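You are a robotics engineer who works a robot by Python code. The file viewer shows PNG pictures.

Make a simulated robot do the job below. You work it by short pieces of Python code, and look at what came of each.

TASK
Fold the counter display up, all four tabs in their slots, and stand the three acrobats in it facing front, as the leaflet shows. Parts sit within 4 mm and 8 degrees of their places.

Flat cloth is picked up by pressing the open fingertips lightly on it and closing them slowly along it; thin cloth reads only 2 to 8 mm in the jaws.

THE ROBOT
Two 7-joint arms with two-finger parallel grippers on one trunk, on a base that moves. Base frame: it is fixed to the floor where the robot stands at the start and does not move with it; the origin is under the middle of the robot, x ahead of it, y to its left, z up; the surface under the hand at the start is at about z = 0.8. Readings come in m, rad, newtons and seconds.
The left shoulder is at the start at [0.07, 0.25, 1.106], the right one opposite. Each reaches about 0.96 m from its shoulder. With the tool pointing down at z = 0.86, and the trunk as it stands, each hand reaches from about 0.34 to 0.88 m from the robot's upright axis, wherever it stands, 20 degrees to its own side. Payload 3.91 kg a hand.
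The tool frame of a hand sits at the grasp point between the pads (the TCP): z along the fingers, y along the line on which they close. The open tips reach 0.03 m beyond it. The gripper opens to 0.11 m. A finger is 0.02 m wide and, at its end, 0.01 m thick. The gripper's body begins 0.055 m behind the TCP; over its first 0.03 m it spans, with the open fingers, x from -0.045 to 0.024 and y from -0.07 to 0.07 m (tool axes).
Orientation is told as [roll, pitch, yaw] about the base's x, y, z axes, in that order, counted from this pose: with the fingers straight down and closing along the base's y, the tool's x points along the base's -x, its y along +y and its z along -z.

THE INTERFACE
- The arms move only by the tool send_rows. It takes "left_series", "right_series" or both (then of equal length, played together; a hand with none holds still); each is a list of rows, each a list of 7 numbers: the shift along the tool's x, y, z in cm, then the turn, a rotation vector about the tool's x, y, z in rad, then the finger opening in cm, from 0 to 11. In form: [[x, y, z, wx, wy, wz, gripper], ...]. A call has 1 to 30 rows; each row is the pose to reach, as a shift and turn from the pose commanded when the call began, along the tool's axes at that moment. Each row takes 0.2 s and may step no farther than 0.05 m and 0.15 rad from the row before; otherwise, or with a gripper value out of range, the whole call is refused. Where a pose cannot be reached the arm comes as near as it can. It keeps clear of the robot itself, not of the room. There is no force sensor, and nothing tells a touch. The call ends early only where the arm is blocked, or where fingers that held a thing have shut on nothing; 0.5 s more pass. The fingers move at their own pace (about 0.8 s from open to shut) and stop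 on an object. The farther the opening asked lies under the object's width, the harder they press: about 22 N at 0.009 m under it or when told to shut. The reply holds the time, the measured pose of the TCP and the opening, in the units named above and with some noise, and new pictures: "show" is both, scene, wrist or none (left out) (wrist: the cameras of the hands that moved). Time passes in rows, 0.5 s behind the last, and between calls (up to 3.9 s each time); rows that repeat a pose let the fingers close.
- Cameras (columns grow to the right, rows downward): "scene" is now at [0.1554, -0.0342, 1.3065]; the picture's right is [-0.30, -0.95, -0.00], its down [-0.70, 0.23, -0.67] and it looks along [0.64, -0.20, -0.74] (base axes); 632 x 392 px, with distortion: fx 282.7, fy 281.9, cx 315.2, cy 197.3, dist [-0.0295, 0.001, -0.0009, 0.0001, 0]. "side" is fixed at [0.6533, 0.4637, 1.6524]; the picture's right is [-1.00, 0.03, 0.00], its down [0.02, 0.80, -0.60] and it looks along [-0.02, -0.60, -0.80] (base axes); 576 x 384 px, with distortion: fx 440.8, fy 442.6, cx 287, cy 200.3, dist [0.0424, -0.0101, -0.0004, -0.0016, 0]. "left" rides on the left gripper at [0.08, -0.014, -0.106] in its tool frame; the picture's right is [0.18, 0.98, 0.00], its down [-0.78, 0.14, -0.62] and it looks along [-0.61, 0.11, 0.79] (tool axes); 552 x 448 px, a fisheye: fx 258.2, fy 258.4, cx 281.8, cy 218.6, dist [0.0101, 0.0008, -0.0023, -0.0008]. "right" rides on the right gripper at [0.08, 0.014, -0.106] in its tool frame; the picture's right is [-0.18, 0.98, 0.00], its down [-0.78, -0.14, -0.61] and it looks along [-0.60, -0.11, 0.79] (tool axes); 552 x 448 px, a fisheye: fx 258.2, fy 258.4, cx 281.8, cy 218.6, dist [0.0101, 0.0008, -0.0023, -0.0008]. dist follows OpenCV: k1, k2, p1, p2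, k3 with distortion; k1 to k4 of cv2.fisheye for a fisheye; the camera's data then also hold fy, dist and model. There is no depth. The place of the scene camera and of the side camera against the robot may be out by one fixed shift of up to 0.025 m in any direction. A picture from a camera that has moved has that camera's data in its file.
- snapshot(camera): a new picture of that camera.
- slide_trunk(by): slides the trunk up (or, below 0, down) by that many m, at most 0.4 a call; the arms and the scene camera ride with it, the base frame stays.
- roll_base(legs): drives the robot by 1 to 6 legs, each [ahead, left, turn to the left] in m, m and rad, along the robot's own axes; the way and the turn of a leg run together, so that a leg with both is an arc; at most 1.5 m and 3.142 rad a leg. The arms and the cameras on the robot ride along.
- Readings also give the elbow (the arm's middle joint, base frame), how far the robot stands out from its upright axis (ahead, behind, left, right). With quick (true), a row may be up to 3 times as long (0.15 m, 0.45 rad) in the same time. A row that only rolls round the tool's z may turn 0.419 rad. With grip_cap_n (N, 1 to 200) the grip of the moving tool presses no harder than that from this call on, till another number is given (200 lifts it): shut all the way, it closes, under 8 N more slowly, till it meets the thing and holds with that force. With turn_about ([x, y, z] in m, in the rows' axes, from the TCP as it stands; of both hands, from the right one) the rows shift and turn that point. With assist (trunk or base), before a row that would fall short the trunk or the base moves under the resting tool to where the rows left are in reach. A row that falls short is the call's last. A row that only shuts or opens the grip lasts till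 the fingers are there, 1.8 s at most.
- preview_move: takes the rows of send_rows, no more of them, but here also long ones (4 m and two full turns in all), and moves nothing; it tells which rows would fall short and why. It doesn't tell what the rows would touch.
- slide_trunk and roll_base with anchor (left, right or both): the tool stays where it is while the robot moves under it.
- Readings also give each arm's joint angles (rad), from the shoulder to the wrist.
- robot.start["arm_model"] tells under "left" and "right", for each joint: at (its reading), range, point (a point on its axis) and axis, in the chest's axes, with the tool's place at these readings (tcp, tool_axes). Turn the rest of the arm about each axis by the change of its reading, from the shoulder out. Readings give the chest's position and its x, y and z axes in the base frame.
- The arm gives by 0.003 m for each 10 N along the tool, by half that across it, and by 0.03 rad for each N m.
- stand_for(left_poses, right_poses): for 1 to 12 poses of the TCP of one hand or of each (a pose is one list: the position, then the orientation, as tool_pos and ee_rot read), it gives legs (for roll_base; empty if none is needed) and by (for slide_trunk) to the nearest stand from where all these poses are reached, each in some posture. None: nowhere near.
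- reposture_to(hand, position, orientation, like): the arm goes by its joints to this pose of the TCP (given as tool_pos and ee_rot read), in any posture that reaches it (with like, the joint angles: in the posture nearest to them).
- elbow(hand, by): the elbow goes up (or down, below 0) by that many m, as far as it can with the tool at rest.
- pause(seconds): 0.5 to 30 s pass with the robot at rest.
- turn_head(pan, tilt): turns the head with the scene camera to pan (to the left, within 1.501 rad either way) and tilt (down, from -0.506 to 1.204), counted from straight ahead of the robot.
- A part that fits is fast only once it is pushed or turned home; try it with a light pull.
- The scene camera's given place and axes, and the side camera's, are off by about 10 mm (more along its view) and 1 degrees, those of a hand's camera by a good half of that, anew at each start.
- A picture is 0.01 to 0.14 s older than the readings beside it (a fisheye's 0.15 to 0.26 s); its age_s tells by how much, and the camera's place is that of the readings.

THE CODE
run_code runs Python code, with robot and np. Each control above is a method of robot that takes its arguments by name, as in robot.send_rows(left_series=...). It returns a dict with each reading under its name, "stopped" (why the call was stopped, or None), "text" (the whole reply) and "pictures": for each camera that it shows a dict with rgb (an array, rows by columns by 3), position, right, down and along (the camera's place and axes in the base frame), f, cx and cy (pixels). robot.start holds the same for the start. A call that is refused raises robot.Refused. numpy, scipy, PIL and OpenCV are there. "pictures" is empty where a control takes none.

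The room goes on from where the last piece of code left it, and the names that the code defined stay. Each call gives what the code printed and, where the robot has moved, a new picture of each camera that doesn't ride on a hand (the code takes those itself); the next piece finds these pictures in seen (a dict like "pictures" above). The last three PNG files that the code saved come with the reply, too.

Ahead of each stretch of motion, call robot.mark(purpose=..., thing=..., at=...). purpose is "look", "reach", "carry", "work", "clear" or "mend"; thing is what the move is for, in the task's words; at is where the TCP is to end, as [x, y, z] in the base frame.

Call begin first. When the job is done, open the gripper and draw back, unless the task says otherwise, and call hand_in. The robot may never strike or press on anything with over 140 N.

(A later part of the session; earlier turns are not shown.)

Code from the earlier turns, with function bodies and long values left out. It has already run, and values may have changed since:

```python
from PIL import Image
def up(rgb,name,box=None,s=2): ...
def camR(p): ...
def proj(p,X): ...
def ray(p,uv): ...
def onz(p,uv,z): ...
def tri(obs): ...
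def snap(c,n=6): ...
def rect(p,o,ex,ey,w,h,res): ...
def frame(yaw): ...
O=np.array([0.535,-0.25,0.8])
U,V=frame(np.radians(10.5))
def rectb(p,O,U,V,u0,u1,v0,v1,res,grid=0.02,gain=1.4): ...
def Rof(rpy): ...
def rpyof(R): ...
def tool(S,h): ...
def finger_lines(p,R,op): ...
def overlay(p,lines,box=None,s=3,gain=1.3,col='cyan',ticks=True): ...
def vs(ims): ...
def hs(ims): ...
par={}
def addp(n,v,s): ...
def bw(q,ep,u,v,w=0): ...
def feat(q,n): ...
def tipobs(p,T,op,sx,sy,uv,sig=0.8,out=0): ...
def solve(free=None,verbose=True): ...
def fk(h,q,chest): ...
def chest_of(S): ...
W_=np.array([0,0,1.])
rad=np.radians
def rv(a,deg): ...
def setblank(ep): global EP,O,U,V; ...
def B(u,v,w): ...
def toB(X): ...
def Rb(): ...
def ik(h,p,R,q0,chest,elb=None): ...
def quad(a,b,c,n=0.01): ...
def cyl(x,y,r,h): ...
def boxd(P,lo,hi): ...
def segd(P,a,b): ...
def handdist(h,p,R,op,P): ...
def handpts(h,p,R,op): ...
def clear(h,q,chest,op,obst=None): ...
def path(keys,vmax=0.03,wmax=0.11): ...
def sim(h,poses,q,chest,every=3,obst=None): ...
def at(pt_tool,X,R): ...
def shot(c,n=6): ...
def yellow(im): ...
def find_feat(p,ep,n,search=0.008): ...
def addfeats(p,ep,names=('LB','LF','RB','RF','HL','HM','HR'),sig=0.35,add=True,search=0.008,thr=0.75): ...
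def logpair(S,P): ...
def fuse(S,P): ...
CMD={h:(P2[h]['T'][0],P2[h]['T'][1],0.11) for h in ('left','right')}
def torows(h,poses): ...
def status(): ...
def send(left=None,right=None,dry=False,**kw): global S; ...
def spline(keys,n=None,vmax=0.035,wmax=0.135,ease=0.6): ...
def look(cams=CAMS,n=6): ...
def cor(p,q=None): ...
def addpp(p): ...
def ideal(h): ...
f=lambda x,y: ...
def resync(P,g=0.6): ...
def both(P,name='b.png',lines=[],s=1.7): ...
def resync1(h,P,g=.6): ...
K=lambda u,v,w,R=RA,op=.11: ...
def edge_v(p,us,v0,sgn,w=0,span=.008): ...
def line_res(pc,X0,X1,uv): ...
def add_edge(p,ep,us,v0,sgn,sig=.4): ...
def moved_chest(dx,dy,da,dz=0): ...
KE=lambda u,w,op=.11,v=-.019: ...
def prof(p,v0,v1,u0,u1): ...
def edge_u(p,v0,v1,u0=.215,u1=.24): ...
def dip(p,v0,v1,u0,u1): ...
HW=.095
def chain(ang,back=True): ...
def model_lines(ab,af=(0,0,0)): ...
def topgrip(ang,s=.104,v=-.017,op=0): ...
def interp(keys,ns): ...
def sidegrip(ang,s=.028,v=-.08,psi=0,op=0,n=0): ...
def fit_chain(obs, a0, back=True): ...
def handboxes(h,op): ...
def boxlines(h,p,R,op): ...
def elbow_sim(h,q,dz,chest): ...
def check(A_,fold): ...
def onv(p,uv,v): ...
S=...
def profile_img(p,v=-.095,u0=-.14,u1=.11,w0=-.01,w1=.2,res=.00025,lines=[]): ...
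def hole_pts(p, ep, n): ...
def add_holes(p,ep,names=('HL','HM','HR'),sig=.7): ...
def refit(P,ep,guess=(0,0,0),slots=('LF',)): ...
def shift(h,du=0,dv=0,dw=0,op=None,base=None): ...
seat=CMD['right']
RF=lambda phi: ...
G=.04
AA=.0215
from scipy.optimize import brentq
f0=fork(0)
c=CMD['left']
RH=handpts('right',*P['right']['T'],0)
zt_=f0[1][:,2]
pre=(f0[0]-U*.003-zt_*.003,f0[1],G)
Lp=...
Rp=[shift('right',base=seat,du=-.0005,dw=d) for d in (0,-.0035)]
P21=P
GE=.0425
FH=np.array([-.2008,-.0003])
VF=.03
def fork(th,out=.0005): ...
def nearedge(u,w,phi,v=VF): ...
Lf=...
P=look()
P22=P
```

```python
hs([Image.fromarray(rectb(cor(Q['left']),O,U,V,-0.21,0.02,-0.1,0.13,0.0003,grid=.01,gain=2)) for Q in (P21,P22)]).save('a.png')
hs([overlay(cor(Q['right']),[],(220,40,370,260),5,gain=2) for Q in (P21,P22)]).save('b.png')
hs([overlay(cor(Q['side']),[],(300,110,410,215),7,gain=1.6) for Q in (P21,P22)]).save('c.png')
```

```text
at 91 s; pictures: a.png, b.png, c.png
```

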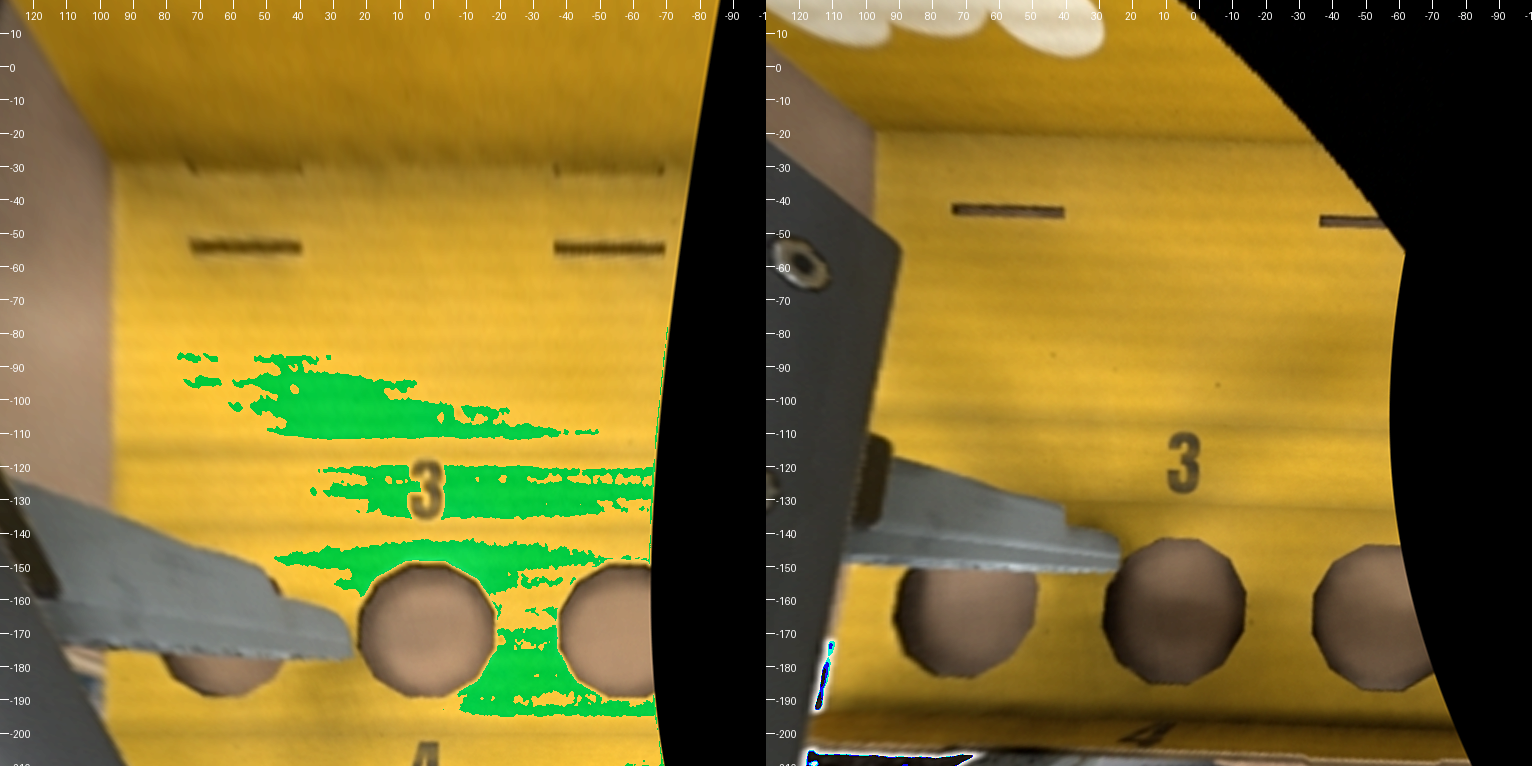

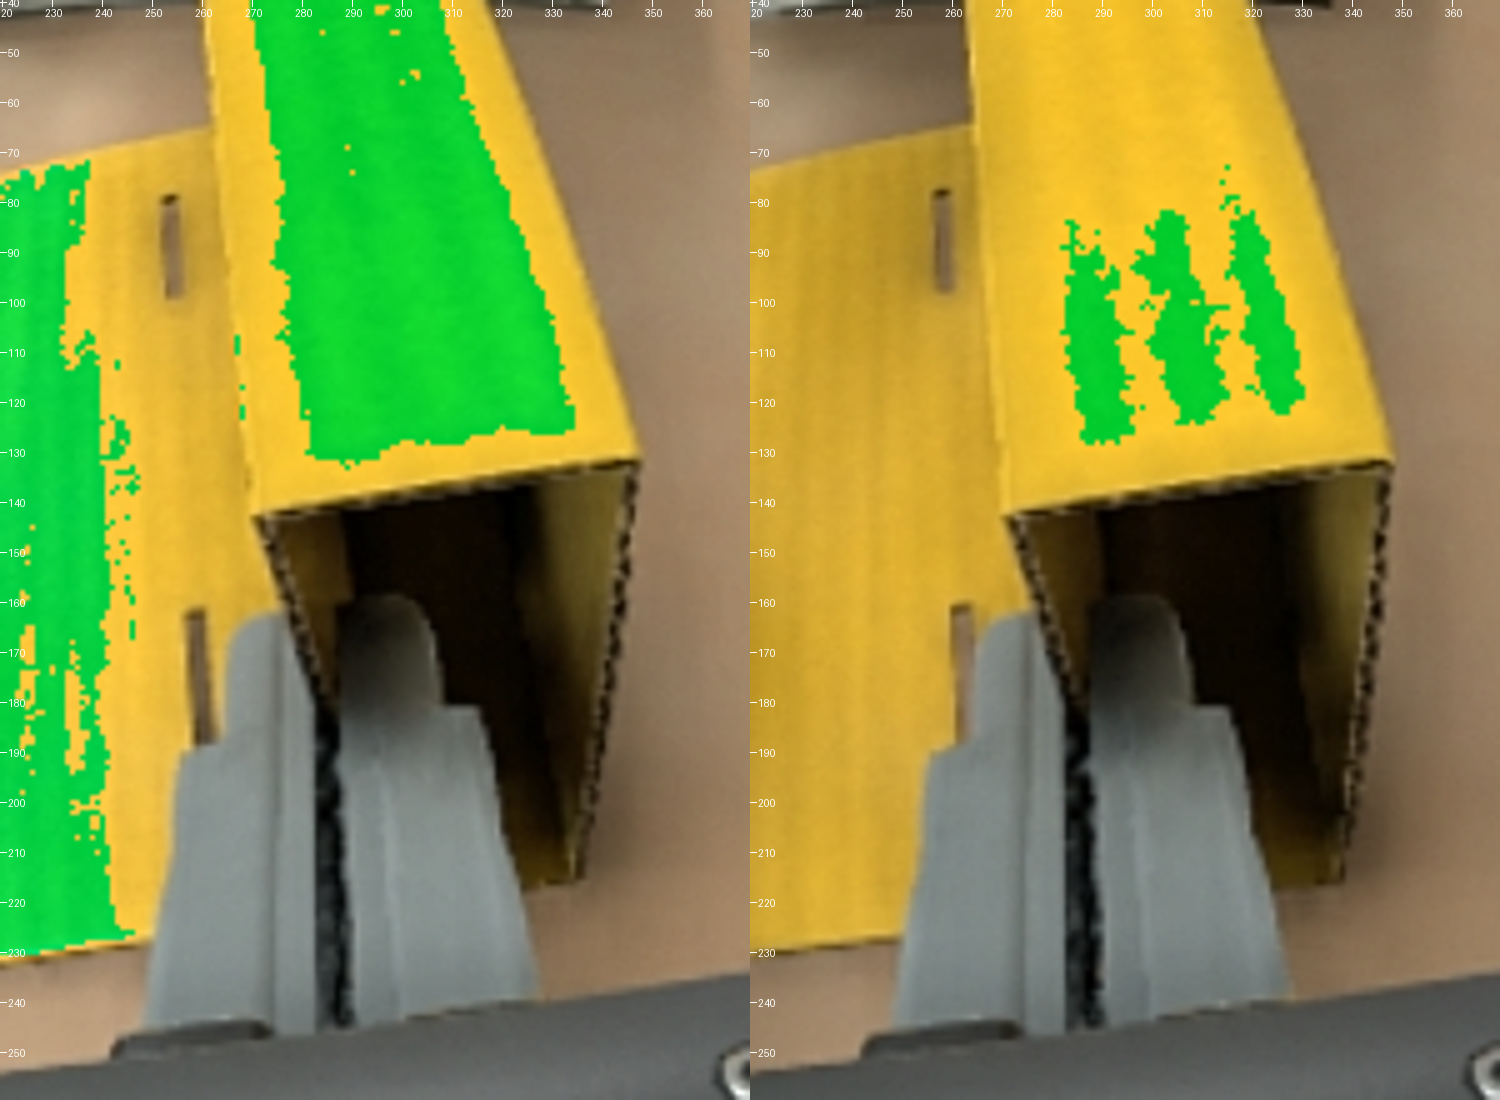

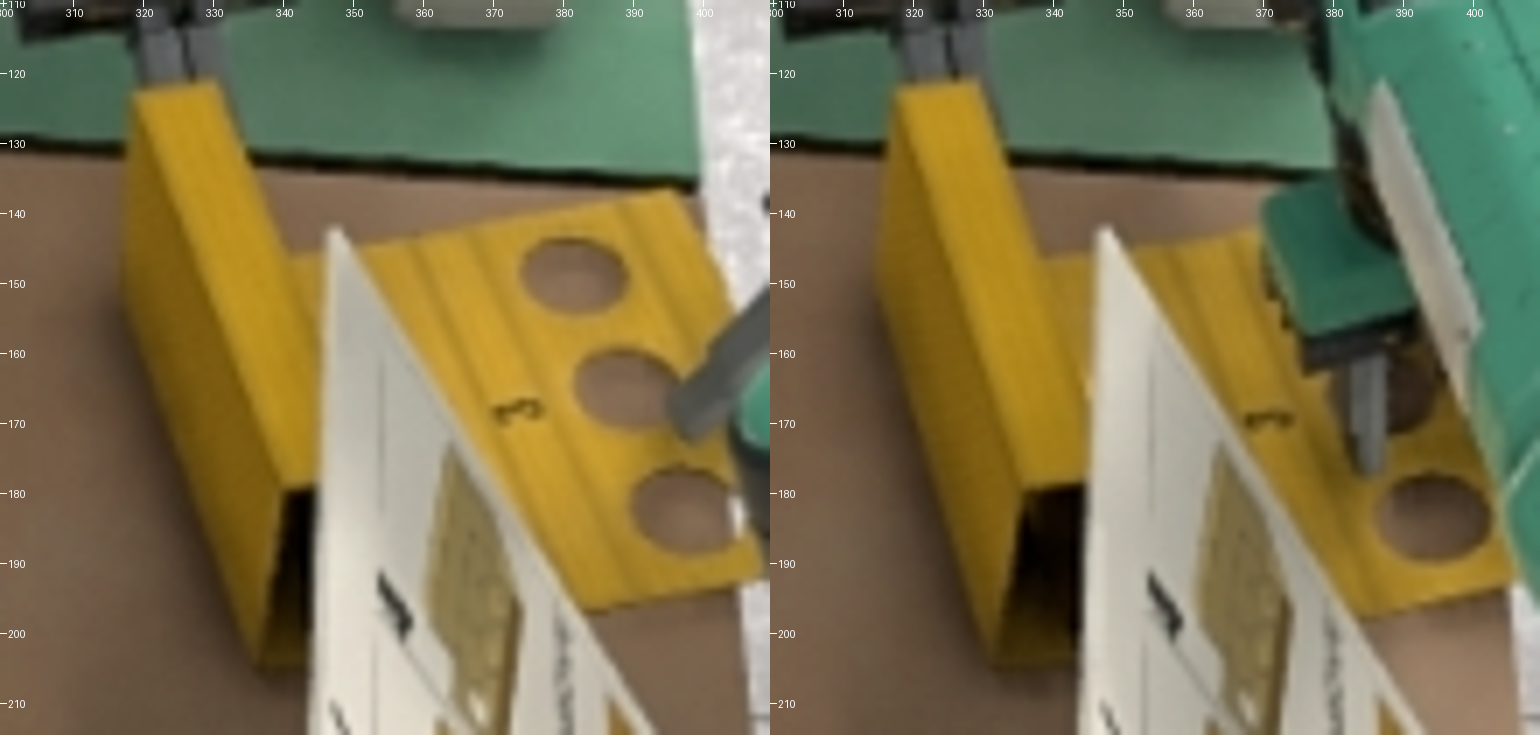

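```python
Lf=[nearedge(-.198,.0105,-8),nearedge(-.207,.012,-5),nearedge(-.208,.0145,-5),nearedge(-.201,.0145,-5),nearedge(-.195,.014,-5),nearedge(-.190,.013,-5),nearedge(-.186,.0115,-5),nearedge(-.184,.0105,-5)]
Rp=[shift('right',dw=-.0015),shift('right',dw=-.003)]
robot.mark(purpose='work',thing='counter display: crease front flap 4',at=list(map(float,Lf[-1][0])))
send(Lf,Rp)
P=look();P23=P;both(P)
hs([Image.fromarray(rectb(cor(P[c]),O,U,V,-0.23,0.0,-0.12,0.13,0.0003,grid=.01)) for c in ('left','right')]).save('a.png')
hs([overlay(cor(P['left']),[],(220,120,380,270),5,gain=2.),overlay(cor(P['right']),[],(80,180,200,270),7)]).save('c.png')
```

```text
t 92.7 rows 8 stopped None chest [-0.0166, -0.2807, 1.256]
["left joints allow a turn about the tool's z of: [3.142, -3.316]", "right joints allow a turn about the tool's z of: [5.411, -1.571]"]
left B [-161.7   30.1   39.9] err mm [-1.5  0.1  1.4] deg [ 0.2  0.2 -0.2] op 0.0404 q [1.253, 0.141, -1.871, 1.834, -1.887, 1.318, 0.206] elb [0.366, 0.0828, 1.1263] ('leaflet', np.float64(0.069))
right B [ -27.2 -101.3   57.2] err mm [1.2 1.3 6.2] deg [ 0.4 -0.3 -0.7] op 0.0015 q [0.456, 0.89, -0.831, 1.702, -1.21, 0.983, -1.363] elb [0.2755, -0.7869, 1.0257] ('tray', np.float64(0.07))
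at 93 s; pictures: scene, side, b.png, a.png, c.png
```

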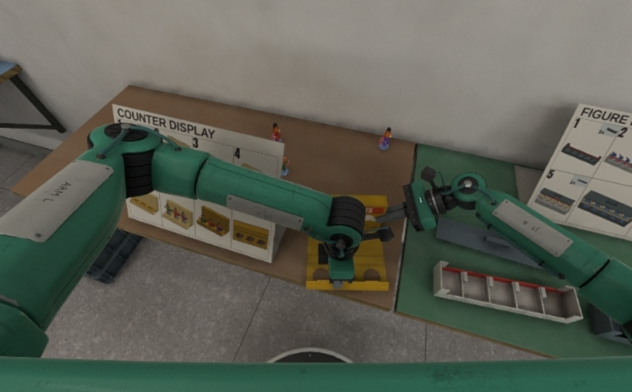

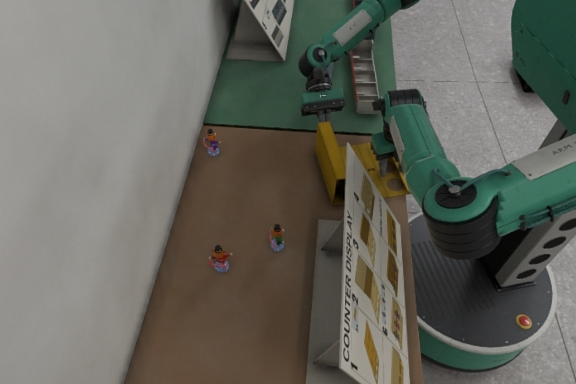

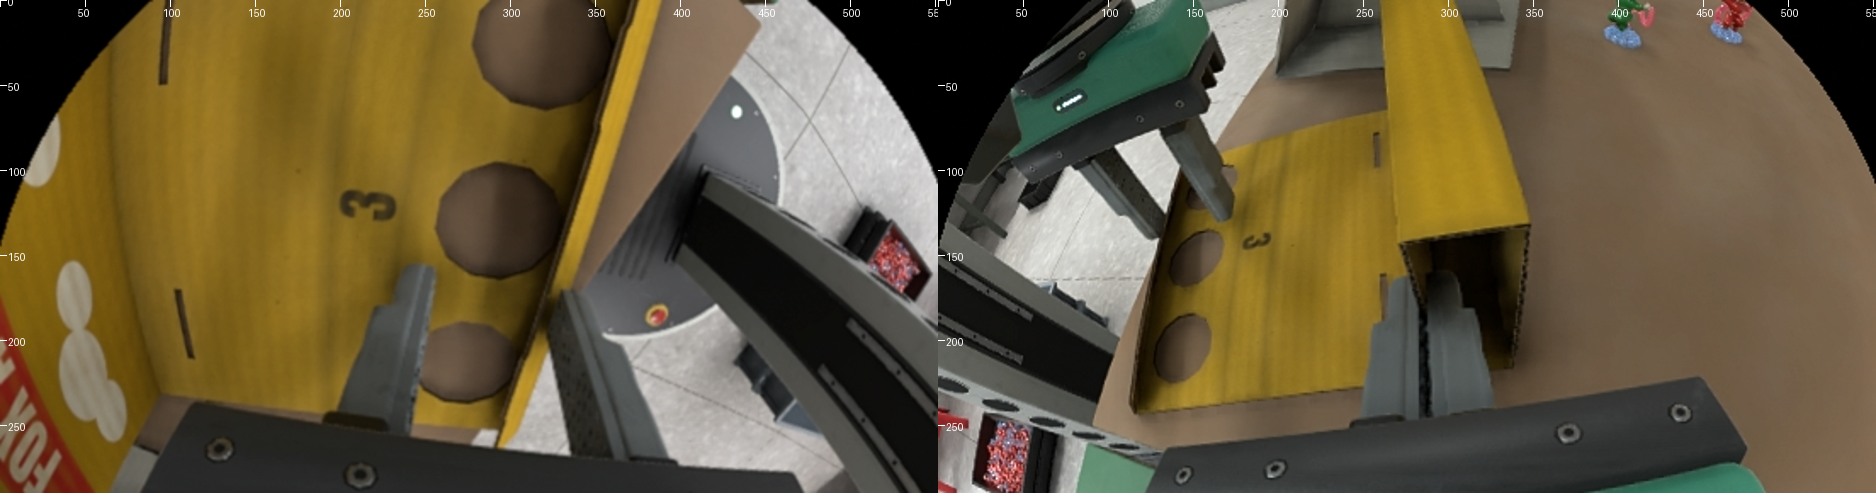

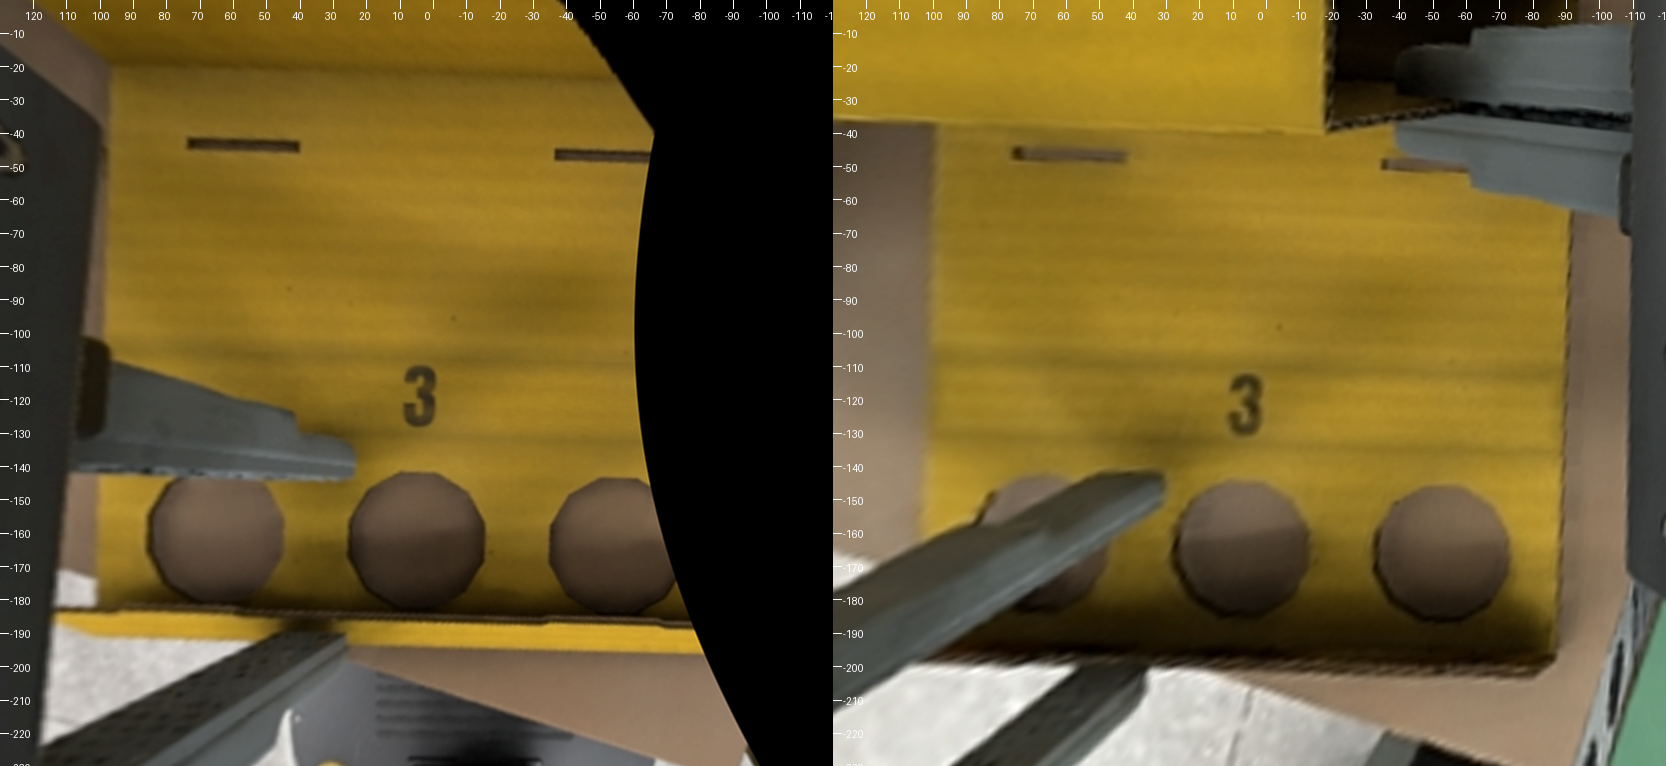

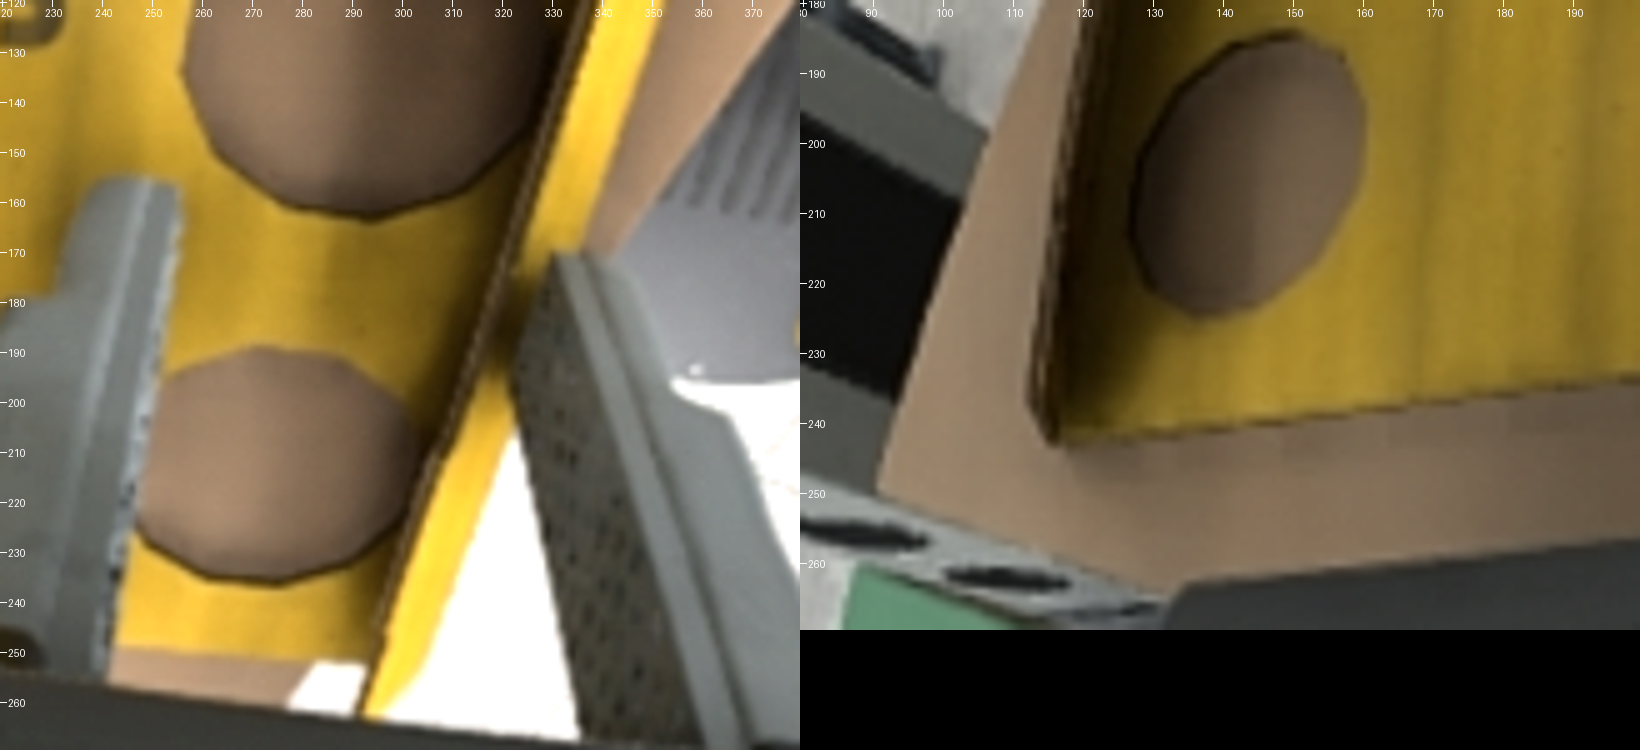

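```python
Lf=[nearedge(-.1825,.0095,-5),nearedge(-.188,.013,-4),nearedge(-.198,.017,-2),nearedge(-.208,.021,0),nearedge(-.211,.023,1)]
robot.mark(purpose='clear',thing='counter display: front flap 4',at=list(map(float,Lf[-1][0])))
send(Lf,None)
P=look();P24=P;both(P)
hs([Image.fromarray(rectb(cor(P[c]),O,U,V,-0.23,0.0,-0.12,0.13,0.0003,grid=.01)) for c in ('left','right')]).save('a.png')
hs([overlay(cor(P['left']),[],(220,120,380,270),5,gain=2.),overlay(cor(P['right']),[],(80,180,200,270),7)]).save('c.png')
print(toB(cor(P['left'])['position']),toB(cor(P['right'])['position']))
```

```text
t 94.2 rows 5 stopped None chest [-0.0161, -0.2807, 1.2555]
["left joints allow a turn about the tool's z of: [3.491, -3.142]"]
left B [-187.6   29.7   54.9] err mm [ 2.7 -0.3  1.5] deg [-0.   0.1  0.4] op 0.0394 q [1.283, 0.113, -1.908, 1.957, -2.004, 1.358, 0.387] elb [0.3726, 0.0749, 1.136] ('leaflet', np.float64(0.099))
right B [ -27.4 -101.1   57.1] err mm [1.  1.5 6.1] deg [ 0.4 -0.3 -0.5] op 0.0015 q [0.456, 0.89, -0.831, 1.702, -1.208, 0.986, -1.365] elb [0.2739, -0.7859, 1.0261] ('tray', np.float64(0.07))
[-0.1711 -0.0405  0.1544] [-0.0186 -0.1552  0.1799]
at 94 s; pictures: scene, side, b.png, a.png, c.png
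```

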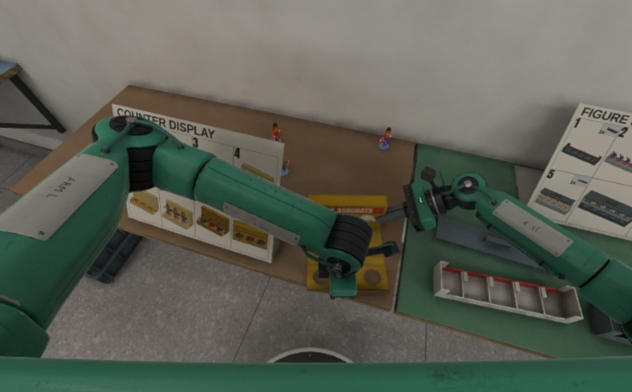

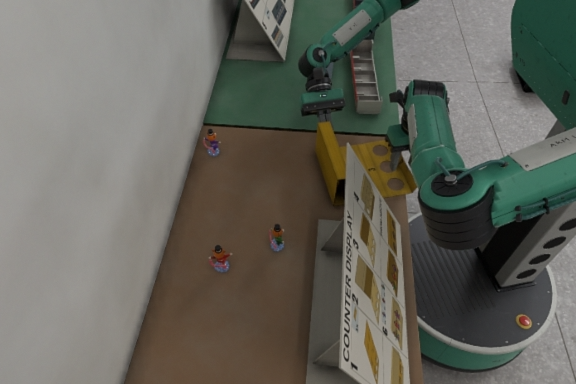

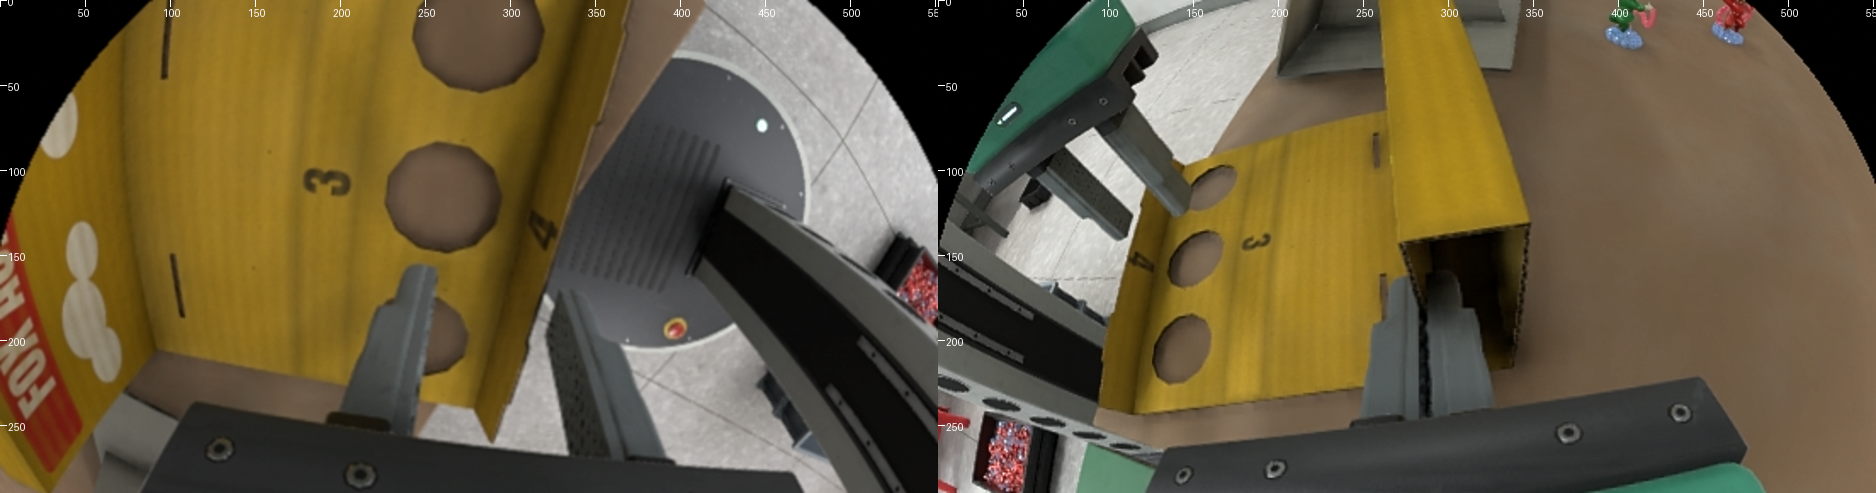

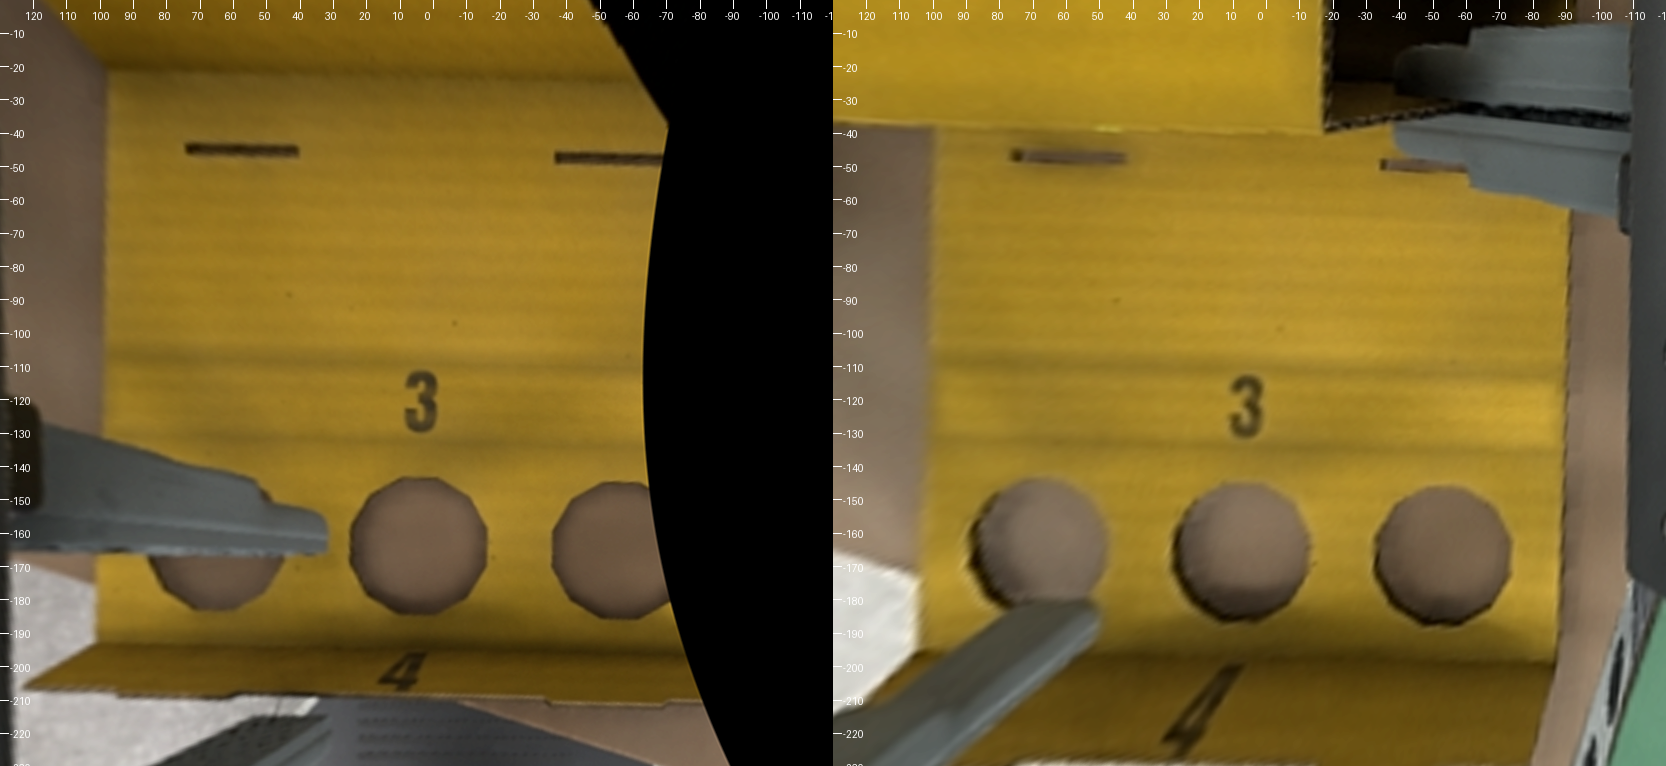

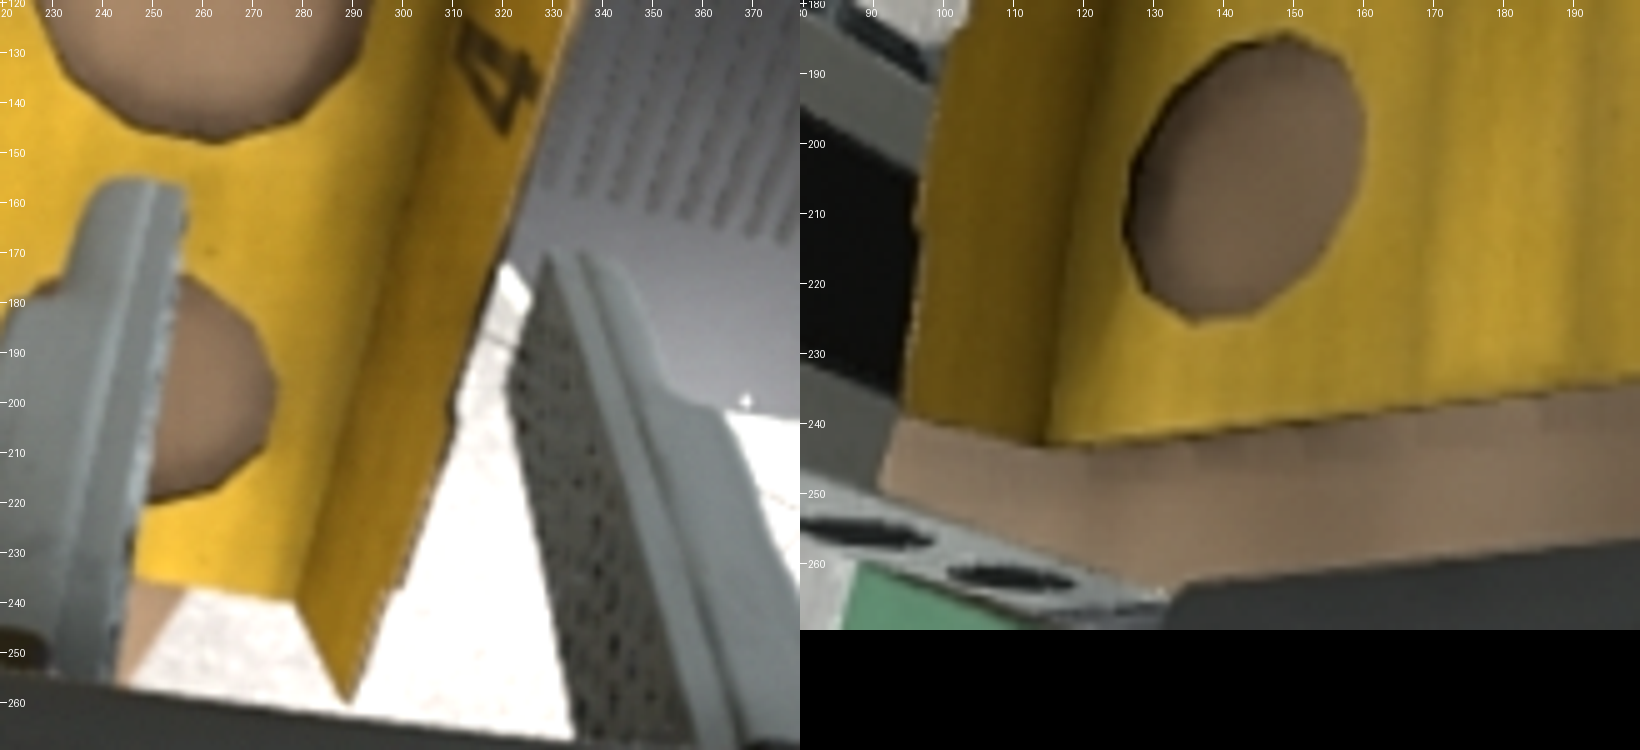

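```python
c=CMD['left'];CMD['left']=(c[0]+W_*.0012+U*.0005,c[1],c[2]);GE=.041
Lf=[nearedge(u,w,0) for u,w in [(-.208,.017),(-.202,.016),(-.195,.016),(-.188,.0147),(-.183,.0112),(-.1803,.0078),(-.1788,.0045),(-.1785,.003),(-.1785,.003),(-.1785,.003)]]
robot.mark(purpose='work',thing='counter display: crease front flap 4',at=list(map(float,Lf[-1][0])))
send(Lf,None)
P25=look(['left','right'])
Lf=[nearedge(u,w,f) for u,w,f in [(-.181,.009,0),(-.189,.018,0),(-.202,.027,3),(-.214,.03,7)]]
robot.mark(purpose='clear',thing='counter display: front flap 4',at=list(map(float,Lf[-1][0])))
send(Lf,None)
P=look();P26=P
hs([Image.fromarray(rectb(cor(P25[c]),O,U,V,-0.24,-0.0,-0.12,0.13,0.0004,grid=.01)) for c in ('left','right')]).save('b.png')
hs([Image.fromarray(rectb(cor(P[c]),O,U,V,-0.24,0.0,-0.12,0.13,0.0003,grid=.01)) for c in ('left','right')]).save('a.png')
for Q in (P25,P): print(toB(cor(Q['left'])['position']),toB(cor(Q['right'])['position']))
```

```text
t 96.3 rows 10 stopped None chest [-0.0166, -0.2805, 1.2555]
["left joints allow a turn about the tool's z of: [3.316, -3.316]"]
left B [-156.1   31.7   33.1] err mm [1.9 1.7 0.1] deg [-0.   0.2  0.2] op 0.0397 q [1.267, 0.131, -1.911, 1.855, -1.979, 1.311, 0.276] elb [0.367, 0.0807, 1.1266] ('leaflet', np.float64(0.074))
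right B [ -25.4 -100.7   56.6] err mm [3.1 1.9 5.6] deg [ 0.3 -0.4 -0.7] op 0.0015 q [0.457, 0.892, -0.831, 1.703, -1.211, 0.984, -1.361] elb [0.2739, -0.7859, 1.0261] ('tray', np.float64(0.07))
t 97.7 rows 4 stopped None chest [-0.0162, -0.2807, 1.2555]
["left joints allow a turn about the tool's z of: [3.84, -3.142]"]
left B [-197.7   31.8   61.7] err mm [-0.4  1.8 -0.6] deg [-0.2  0.1  0.4] op 0.039 q [1.295, 0.089, -1.936, 2.021, -2.11, 1.414, 0.494] elb [0.3746, 0.0696, 1.1399] ('leaflet', np.float64(0.102))
right B [ -25.3 -100.8   56.5] err mm [3.1 1.8 5.5] deg [ 0.4 -0.3 -0.4] op 0.0015 q [0.456, 0.89, -0.831, 1.702, -1.208, 0.986, -1.365] elb [0.2739, -0.7859, 1.0261] ('tray', np.float64(0.07))
[-0.1381 -0.039   0.1328] [-0.0178 -0.1547  0.1798]
[-0.1919 -0.0391  0.1633] [-0.0175 -0.155   0.1796]
at 98 s; pictures: scene, side, b.png, a.png
```

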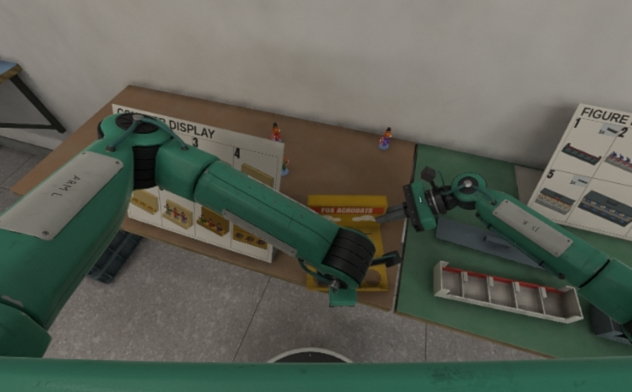

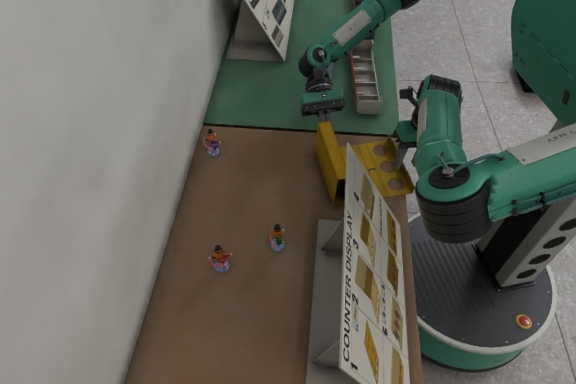

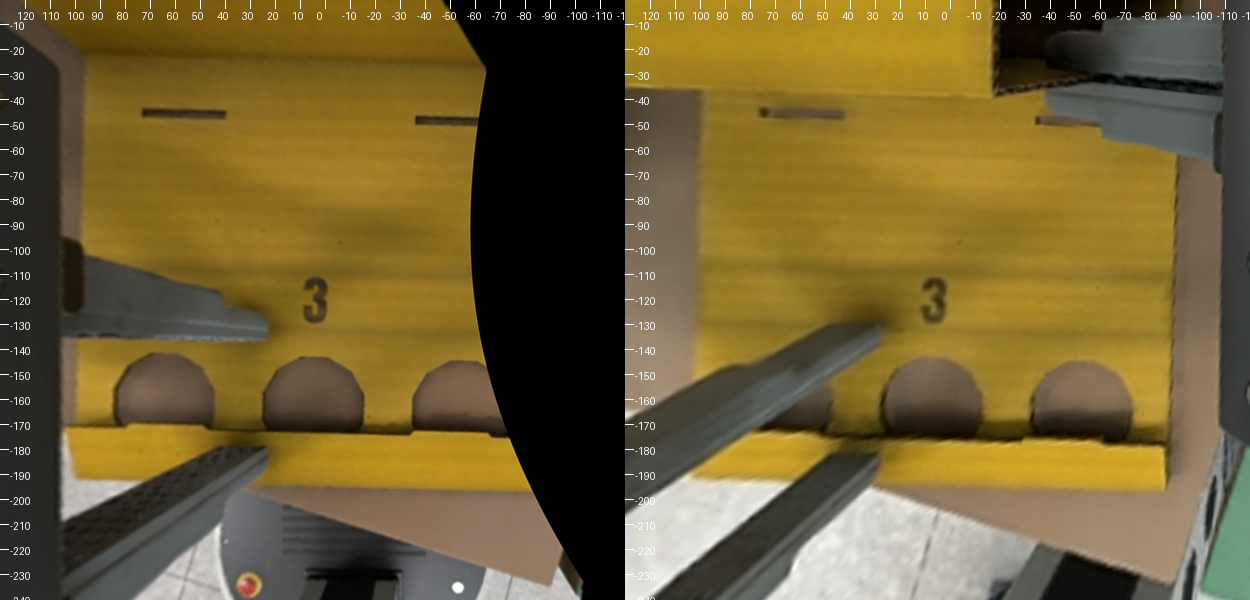

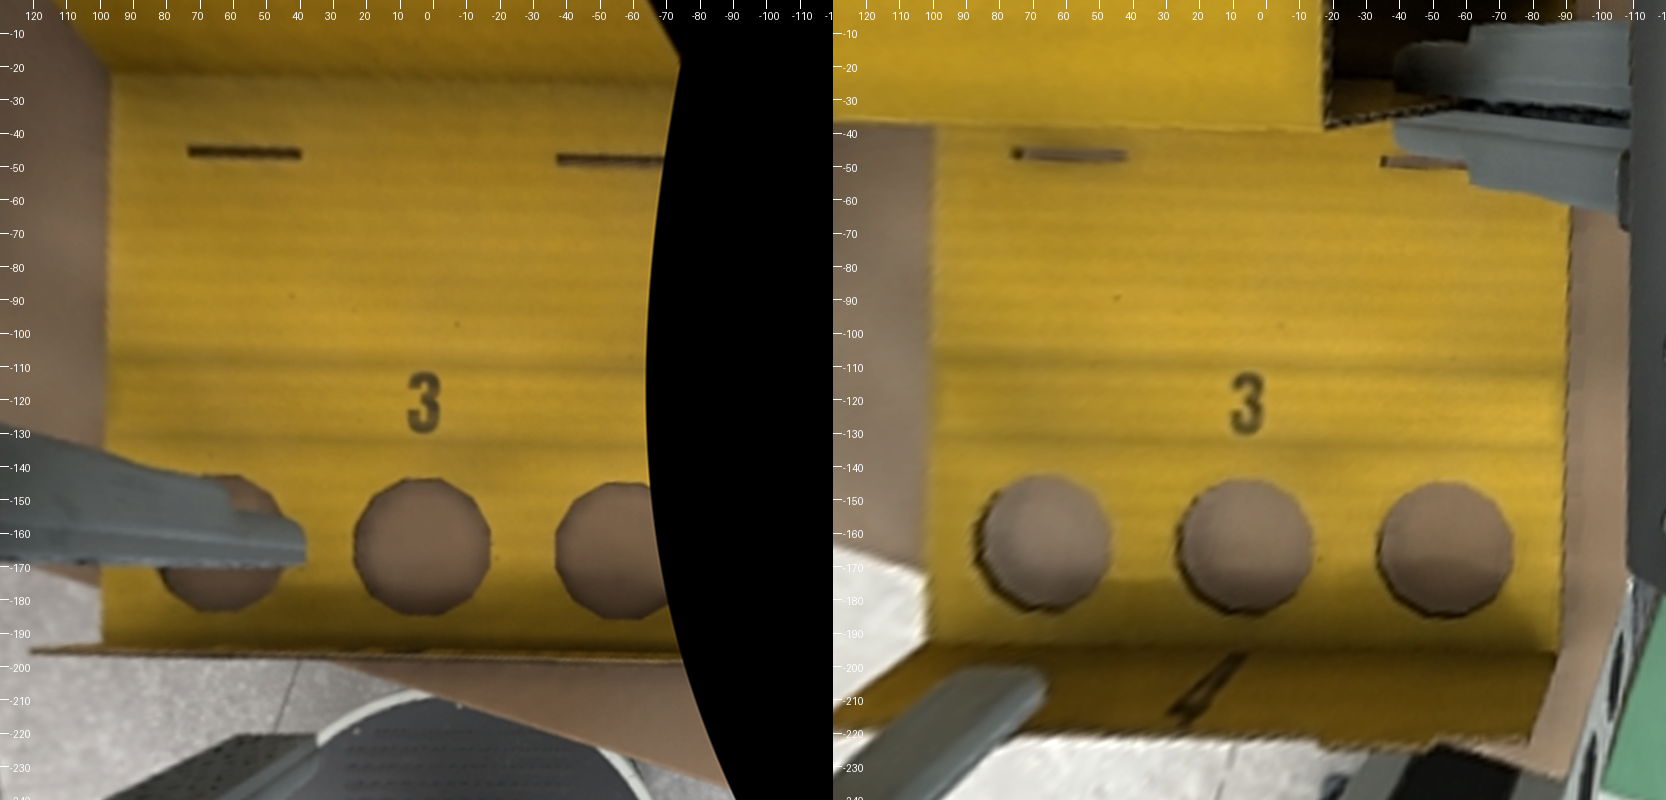

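```python
def slot_center(p,v0,v1,u0): return dip(p,v0,v1,u0-.007,u0+.007)/1000
addp('b7',par['b6']+np.r_[(.007*U+.0005*V)[:2],rad(-1.3)],.05)
add_holes(P['left'],'b7',('HM',));addfeats(P['left'],'b7',('LF',),thr=.7,search=.004);addfeats(P['right'],'b7',('LF','HM','HR'),thr=.7,search=.004,sig=.6)
setblank('b7')
add_edge(P['left'],'b7',[-.18,-.14,-.1,-.06],.095,1);add_edge(P['right'],'b7',[-.18,-.14,-.1,-.08],-.095,-1)
addpp(P['left']);addpp(P['right']);solve(['b7',P['left']['pp'],P['right']['pp']]);setblank('b7')
resync1('left',P,.5)
RP=lambda phi:rv(V,-phi)@Rb()
def deckpt(D,E,r):
    e=chain((D,E,0),False)[1];T=rad(D+E);return e+r*np.array([-np.cos(T),np.sin(T)])+.0008*np.array([-np.sin(T),-np.cos(T)])
def push(D,E,v=.03,phi=30,dn=0):
    T=D+E;R=RP(phi)
    if T<=90-phi: x=deckpt(D,E,.0628);pt=[-.01,0,.03-.009]
    elif T<=180-phi: x=deckpt(D,E,.0538);pt=[-.01,0,.03]
    else: x=deckpt(D,E,.0338);pt=[.01,0,.03]
    return at(pt,B(x[0],v,x[1]-dn),R),R,0.
h0=push(0,0,.083);c=CMD['left']
Lp=spline([c,(c[0]+W_*.006-U*.03+V*.012,c[1]@rv([0,0,1],18),.0),(h0[0]-U*.03+W_*.018,h0[1]@rv([0,0,1],-12),0.),(h0[0]-U*.015,h0[1],0.,1.3),(h0[0]-U*.002,h0[1],0.,1.5)],vmax=.02)
DE=[(1,1,.083),(5,4,.08),(10,7,.07),(16,12,.058),(22,16,.046),(29,21,.035),(35,25,.03),(42,31,.03),(50,37,.03),(57,44,.03),(64,51,.03),(70,58,.03),(76,65,.03),(80,71,.03),(83,78,.03),(84,85,.03),(85,89,.03)]
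Lq=[push(*a) for a in DE]
q=sim('left',Lp+Lq,S['left_joint angles'],chest_of(S),3)
def cardpts(ab,af):
    pr=np.r_[chain(af,False)[::-1],chain(ab)];return np.concatenate([quad(B(x[0],-HW,x[1]),B(y[0],-HW,y[1]),B(x[0],HW,x[1]),.004) for x,y in zip(pr[:-1],pr[1:])])
cp=cardpts((90,90,90),(0,0,85));print([round(handdist('left',k[0],k[1],o,cp).min(),3) for k,o in zip(Lp,np.maximum(0,.04-.006*np.arange(len(Lp))))])
RH=handpts('right',*P['right']['T'],0);bx=cp[toB(cp)[:,0]>-.035]
print(min(handdist('left',*k,RH).min() for k in Lp+Lq),min(handdist('left',*k,bx).min() for k in Lp+Lq))
print('lead edge',toB(h0[0]+h0[1]@[-.01,-.01,.03]),'table edge',toB(np.array([bw(par,'b6',-.176,.1),bw(par,'b6',-.198,.03)])))
send(Lp,None,dry=True)
```

```text
left LF 0.92 [-0.   0.1]
right LF 0.90 [-0.8  2.3]
right HM 0.83 [-1.4  2.4]
right HR 0.82 [-1.   2.2]
rms 0.6120863161687612
b7 [ 0.528  -0.2718  0.1764] +- [0.0004 0.0008 0.0025]
pp43 [-0.0001  0.0012 -0.0008 -0.0005  0.0007  0.0002] +- [0.0004 0.0007 0.0004 0.0015 0.0015 0.0014]
pp44 [ 0.0001 -0.0012 -0.0004 -0.0004 -0.0005  0.0011] +- [0.0004 0.0007 0.0004 0.0015 0.0015 0.0015]
  out scene2LB [ 0.9944 -0.1839]
  out leftHL [-0.8371 -1.0482]
0 [ 0.316 -0.281  0.865] [ 1.3   0.08 -1.95  2.03 -2.1   1.41  0.45] err 0.00 elb [0.38 0.06 1.14] ('leaflet', np.float64(0.102))
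3 [ 0.287 -0.272  0.869] [ 1.36  0.05 -2.02  2.11 -2.12  1.4   0.24] err 0.00 elb [0.39 0.05 1.16] ('leaflet', np.float64(0.104))
6 [ 0.275 -0.254  0.861] [ 1.42 -0.04 -2.16  2.16 -2.22  1.44  0.06] err 0.00 elb [0.4  0.02 1.19] ('leaflet', np.float64(0.108))
9 [ 0.267 -0.238  0.845] [ 1.47 -0.14 -2.31  2.2  -2.35  1.46 -0.1 ] err 0.00 elb [ 0.4  -0.02  1.2 ] ('leaflet', np.float64(0.113))
12 [ 0.274 -0.233  0.818] [ 1.5  -0.25 -2.46  2.16 -2.46  1.41 -0.31] err 0.00 elb [ 0.4  -0.06  1.21] ('leaflet', np.float64(0.118))
15 [ 0.293 -0.229  0.813] [ 1.53 -0.25 -2.49  2.13 -2.46  1.34 -0.4 ] err 0.00 elb [ 0.4  -0.06  1.23] ('leaflet', np.float64(0.111))
18 [ 0.3   -0.241  0.836] [ 1.58 -0.25 -2.43  2.15 -2.4   1.34 -0.43] err 0.00 elb [ 0.4  -0.06  1.25] ('leaflet', np.float64(0.119))
21 [ 0.328 -0.272  0.873] [ 1.67 -0.25 -2.31  2.11 -2.27  1.31 -0.53] err 0.00 elb [ 0.4  -0.06  1.28] ('leaflet', np.float64(0.143))
24 [ 0.367 -0.27   0.893] [ 1.73 -0.2  -2.28  2.07 -2.22  1.24 -0.64] err 0.00 elb [ 0.4  -0.04  1.31] ('leaflet', np.float64(0.124))
27 [ 0.409 -0.262  0.887] [ 1.74 -0.16 -2.3   1.99 -2.22  1.16 -0.73] err 0.00 elb [ 0.4  -0.03  1.31] ('leaflet', np.float64(0.093))
30 [ 0.431 -0.259  0.867] [ 1.71 -0.15 -2.34  1.92 -2.24  1.11 -0.76] err 0.00 elb [ 0.4  -0.02  1.3 ] ('leaflet', np.float64(0.08))
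32 [ 0.433 -0.258  0.86 ] [ 1.69 -0.16 -2.35  1.9  -2.25  1.11 -0.76] err 0.00 elb [ 0.4  -0.02  1.29] ('leaflet', np.float64(0.079))
[np.float64(0.022), np.float64(0.017), np.float64(0.02), np.float64(0.021), np.float64(0.022), np.float64(0.023), np.float64(0.023), np.float64(0.023), np.float64(0.022), np.float64(0.022), np.float64(0.023), np.float64(0.024), np.float64(0.018), np.float64(0.011), np.float64(0.006), np.float64(0.003)]
0.09438458344331589 0.03791604326720531
lead edge [-0.1978  0.073  -0.0094] table edge [[-0.184   0.095   0.    ]
 [-0.2047  0.0246  0.    ]]
PREVIEW 16 every row is in reach
at 98 s; pictures: scene, side
```

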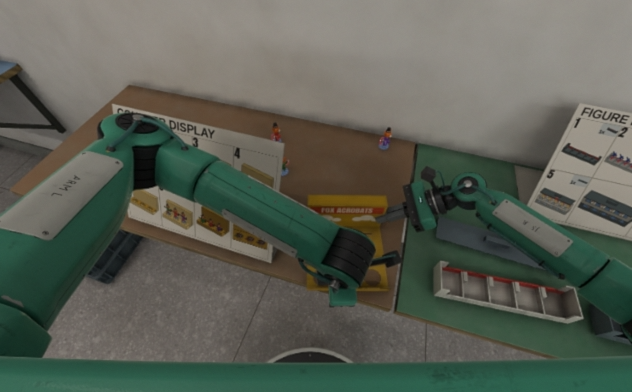

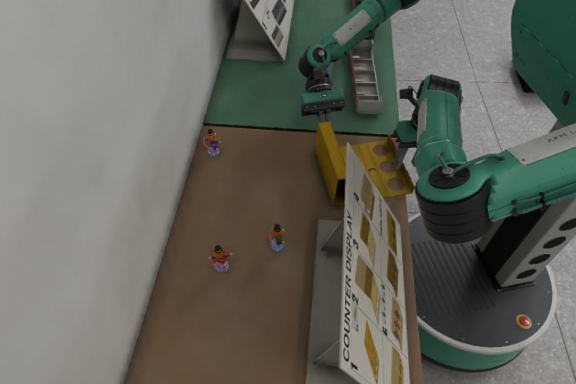

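```python
robot.mark(purpose='reach',thing='counter display: overhanging front corner',at=list(map(float,Lp[-1][0])))
ok=send(Lp,None)
e=np.array(S['left_tool_pos'])-CMD['left'][0]
if ok and np.linalg.norm(e)<.004:
    robot.mark(purpose='work',thing='counter display: raise front wall (panel 3)',at=list(map(float,Lq[10][0])))
    send(Lq[:11],None)
P=look();P27=P;both(P,lines=model_lines((90,90,90),(64,51,85)))
profile_img(P['right'],-.094,-.18,-.02,-.01,.11,.0002,[chain((64,51,85),False)]).save('a.png')
```

```text
t 101.3 rows 16 stopped None chest [-0.0164, -0.2808, 1.2559]
["left joints allow a turn about the tool's z of: [2.618, -4.014]"]
left B [-221.9   82.7   11.5] err mm [ 1.6 -0.3 -0.1] deg [-0.1 -0.   0. ] op 0.0 q [1.419, -0.11, -2.388, 2.138, -2.522, 1.463, -0.548] elb [0.3952, -0.003, 1.1807] ('leaflet', np.float64(0.102))
right B [ -29.5 -102.7   56.5] err mm [3.  1.9 5.5] deg [ 0.4 -0.3 -0.4] op 0.0015 q [0.456, 0.89, -0.831, 1.7, -1.208, 0.986, -1.365] elb [0.2759, -0.7842, 1.0248] ('tray', np.float64(0.07))
t 104.0 rows 11 stopped None chest [-0.0162, -0.2808, 1.2559]
["left joints allow a turn about the tool's z of: [1.745, -4.538]"]
left B [-126.1   28.7   90.2] err mm [ 1.9 -1.3 -0.2] deg [-0.  -0.1  0.2] op 0.0 q [1.609, -0.058, -2.178, 2.021, -2.281, 1.335, -0.826] elb [0.3994, 0.0132, 1.2595] ('leaflet', np.float64(0.103))
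right B [ -29.4 -102.9   56.5] err mm [3.2 1.7 5.5] deg [ 0.4 -0.2 -0.4] op 0.0015 q [0.456, 0.89, -0.831, 1.7, -1.208, 0.988, -1.367] elb [0.2759, -0.7842, 1.0248] ('tray', np.float64(0.07))
at 104 s; pictures: scene, side, b.png, a.png
```

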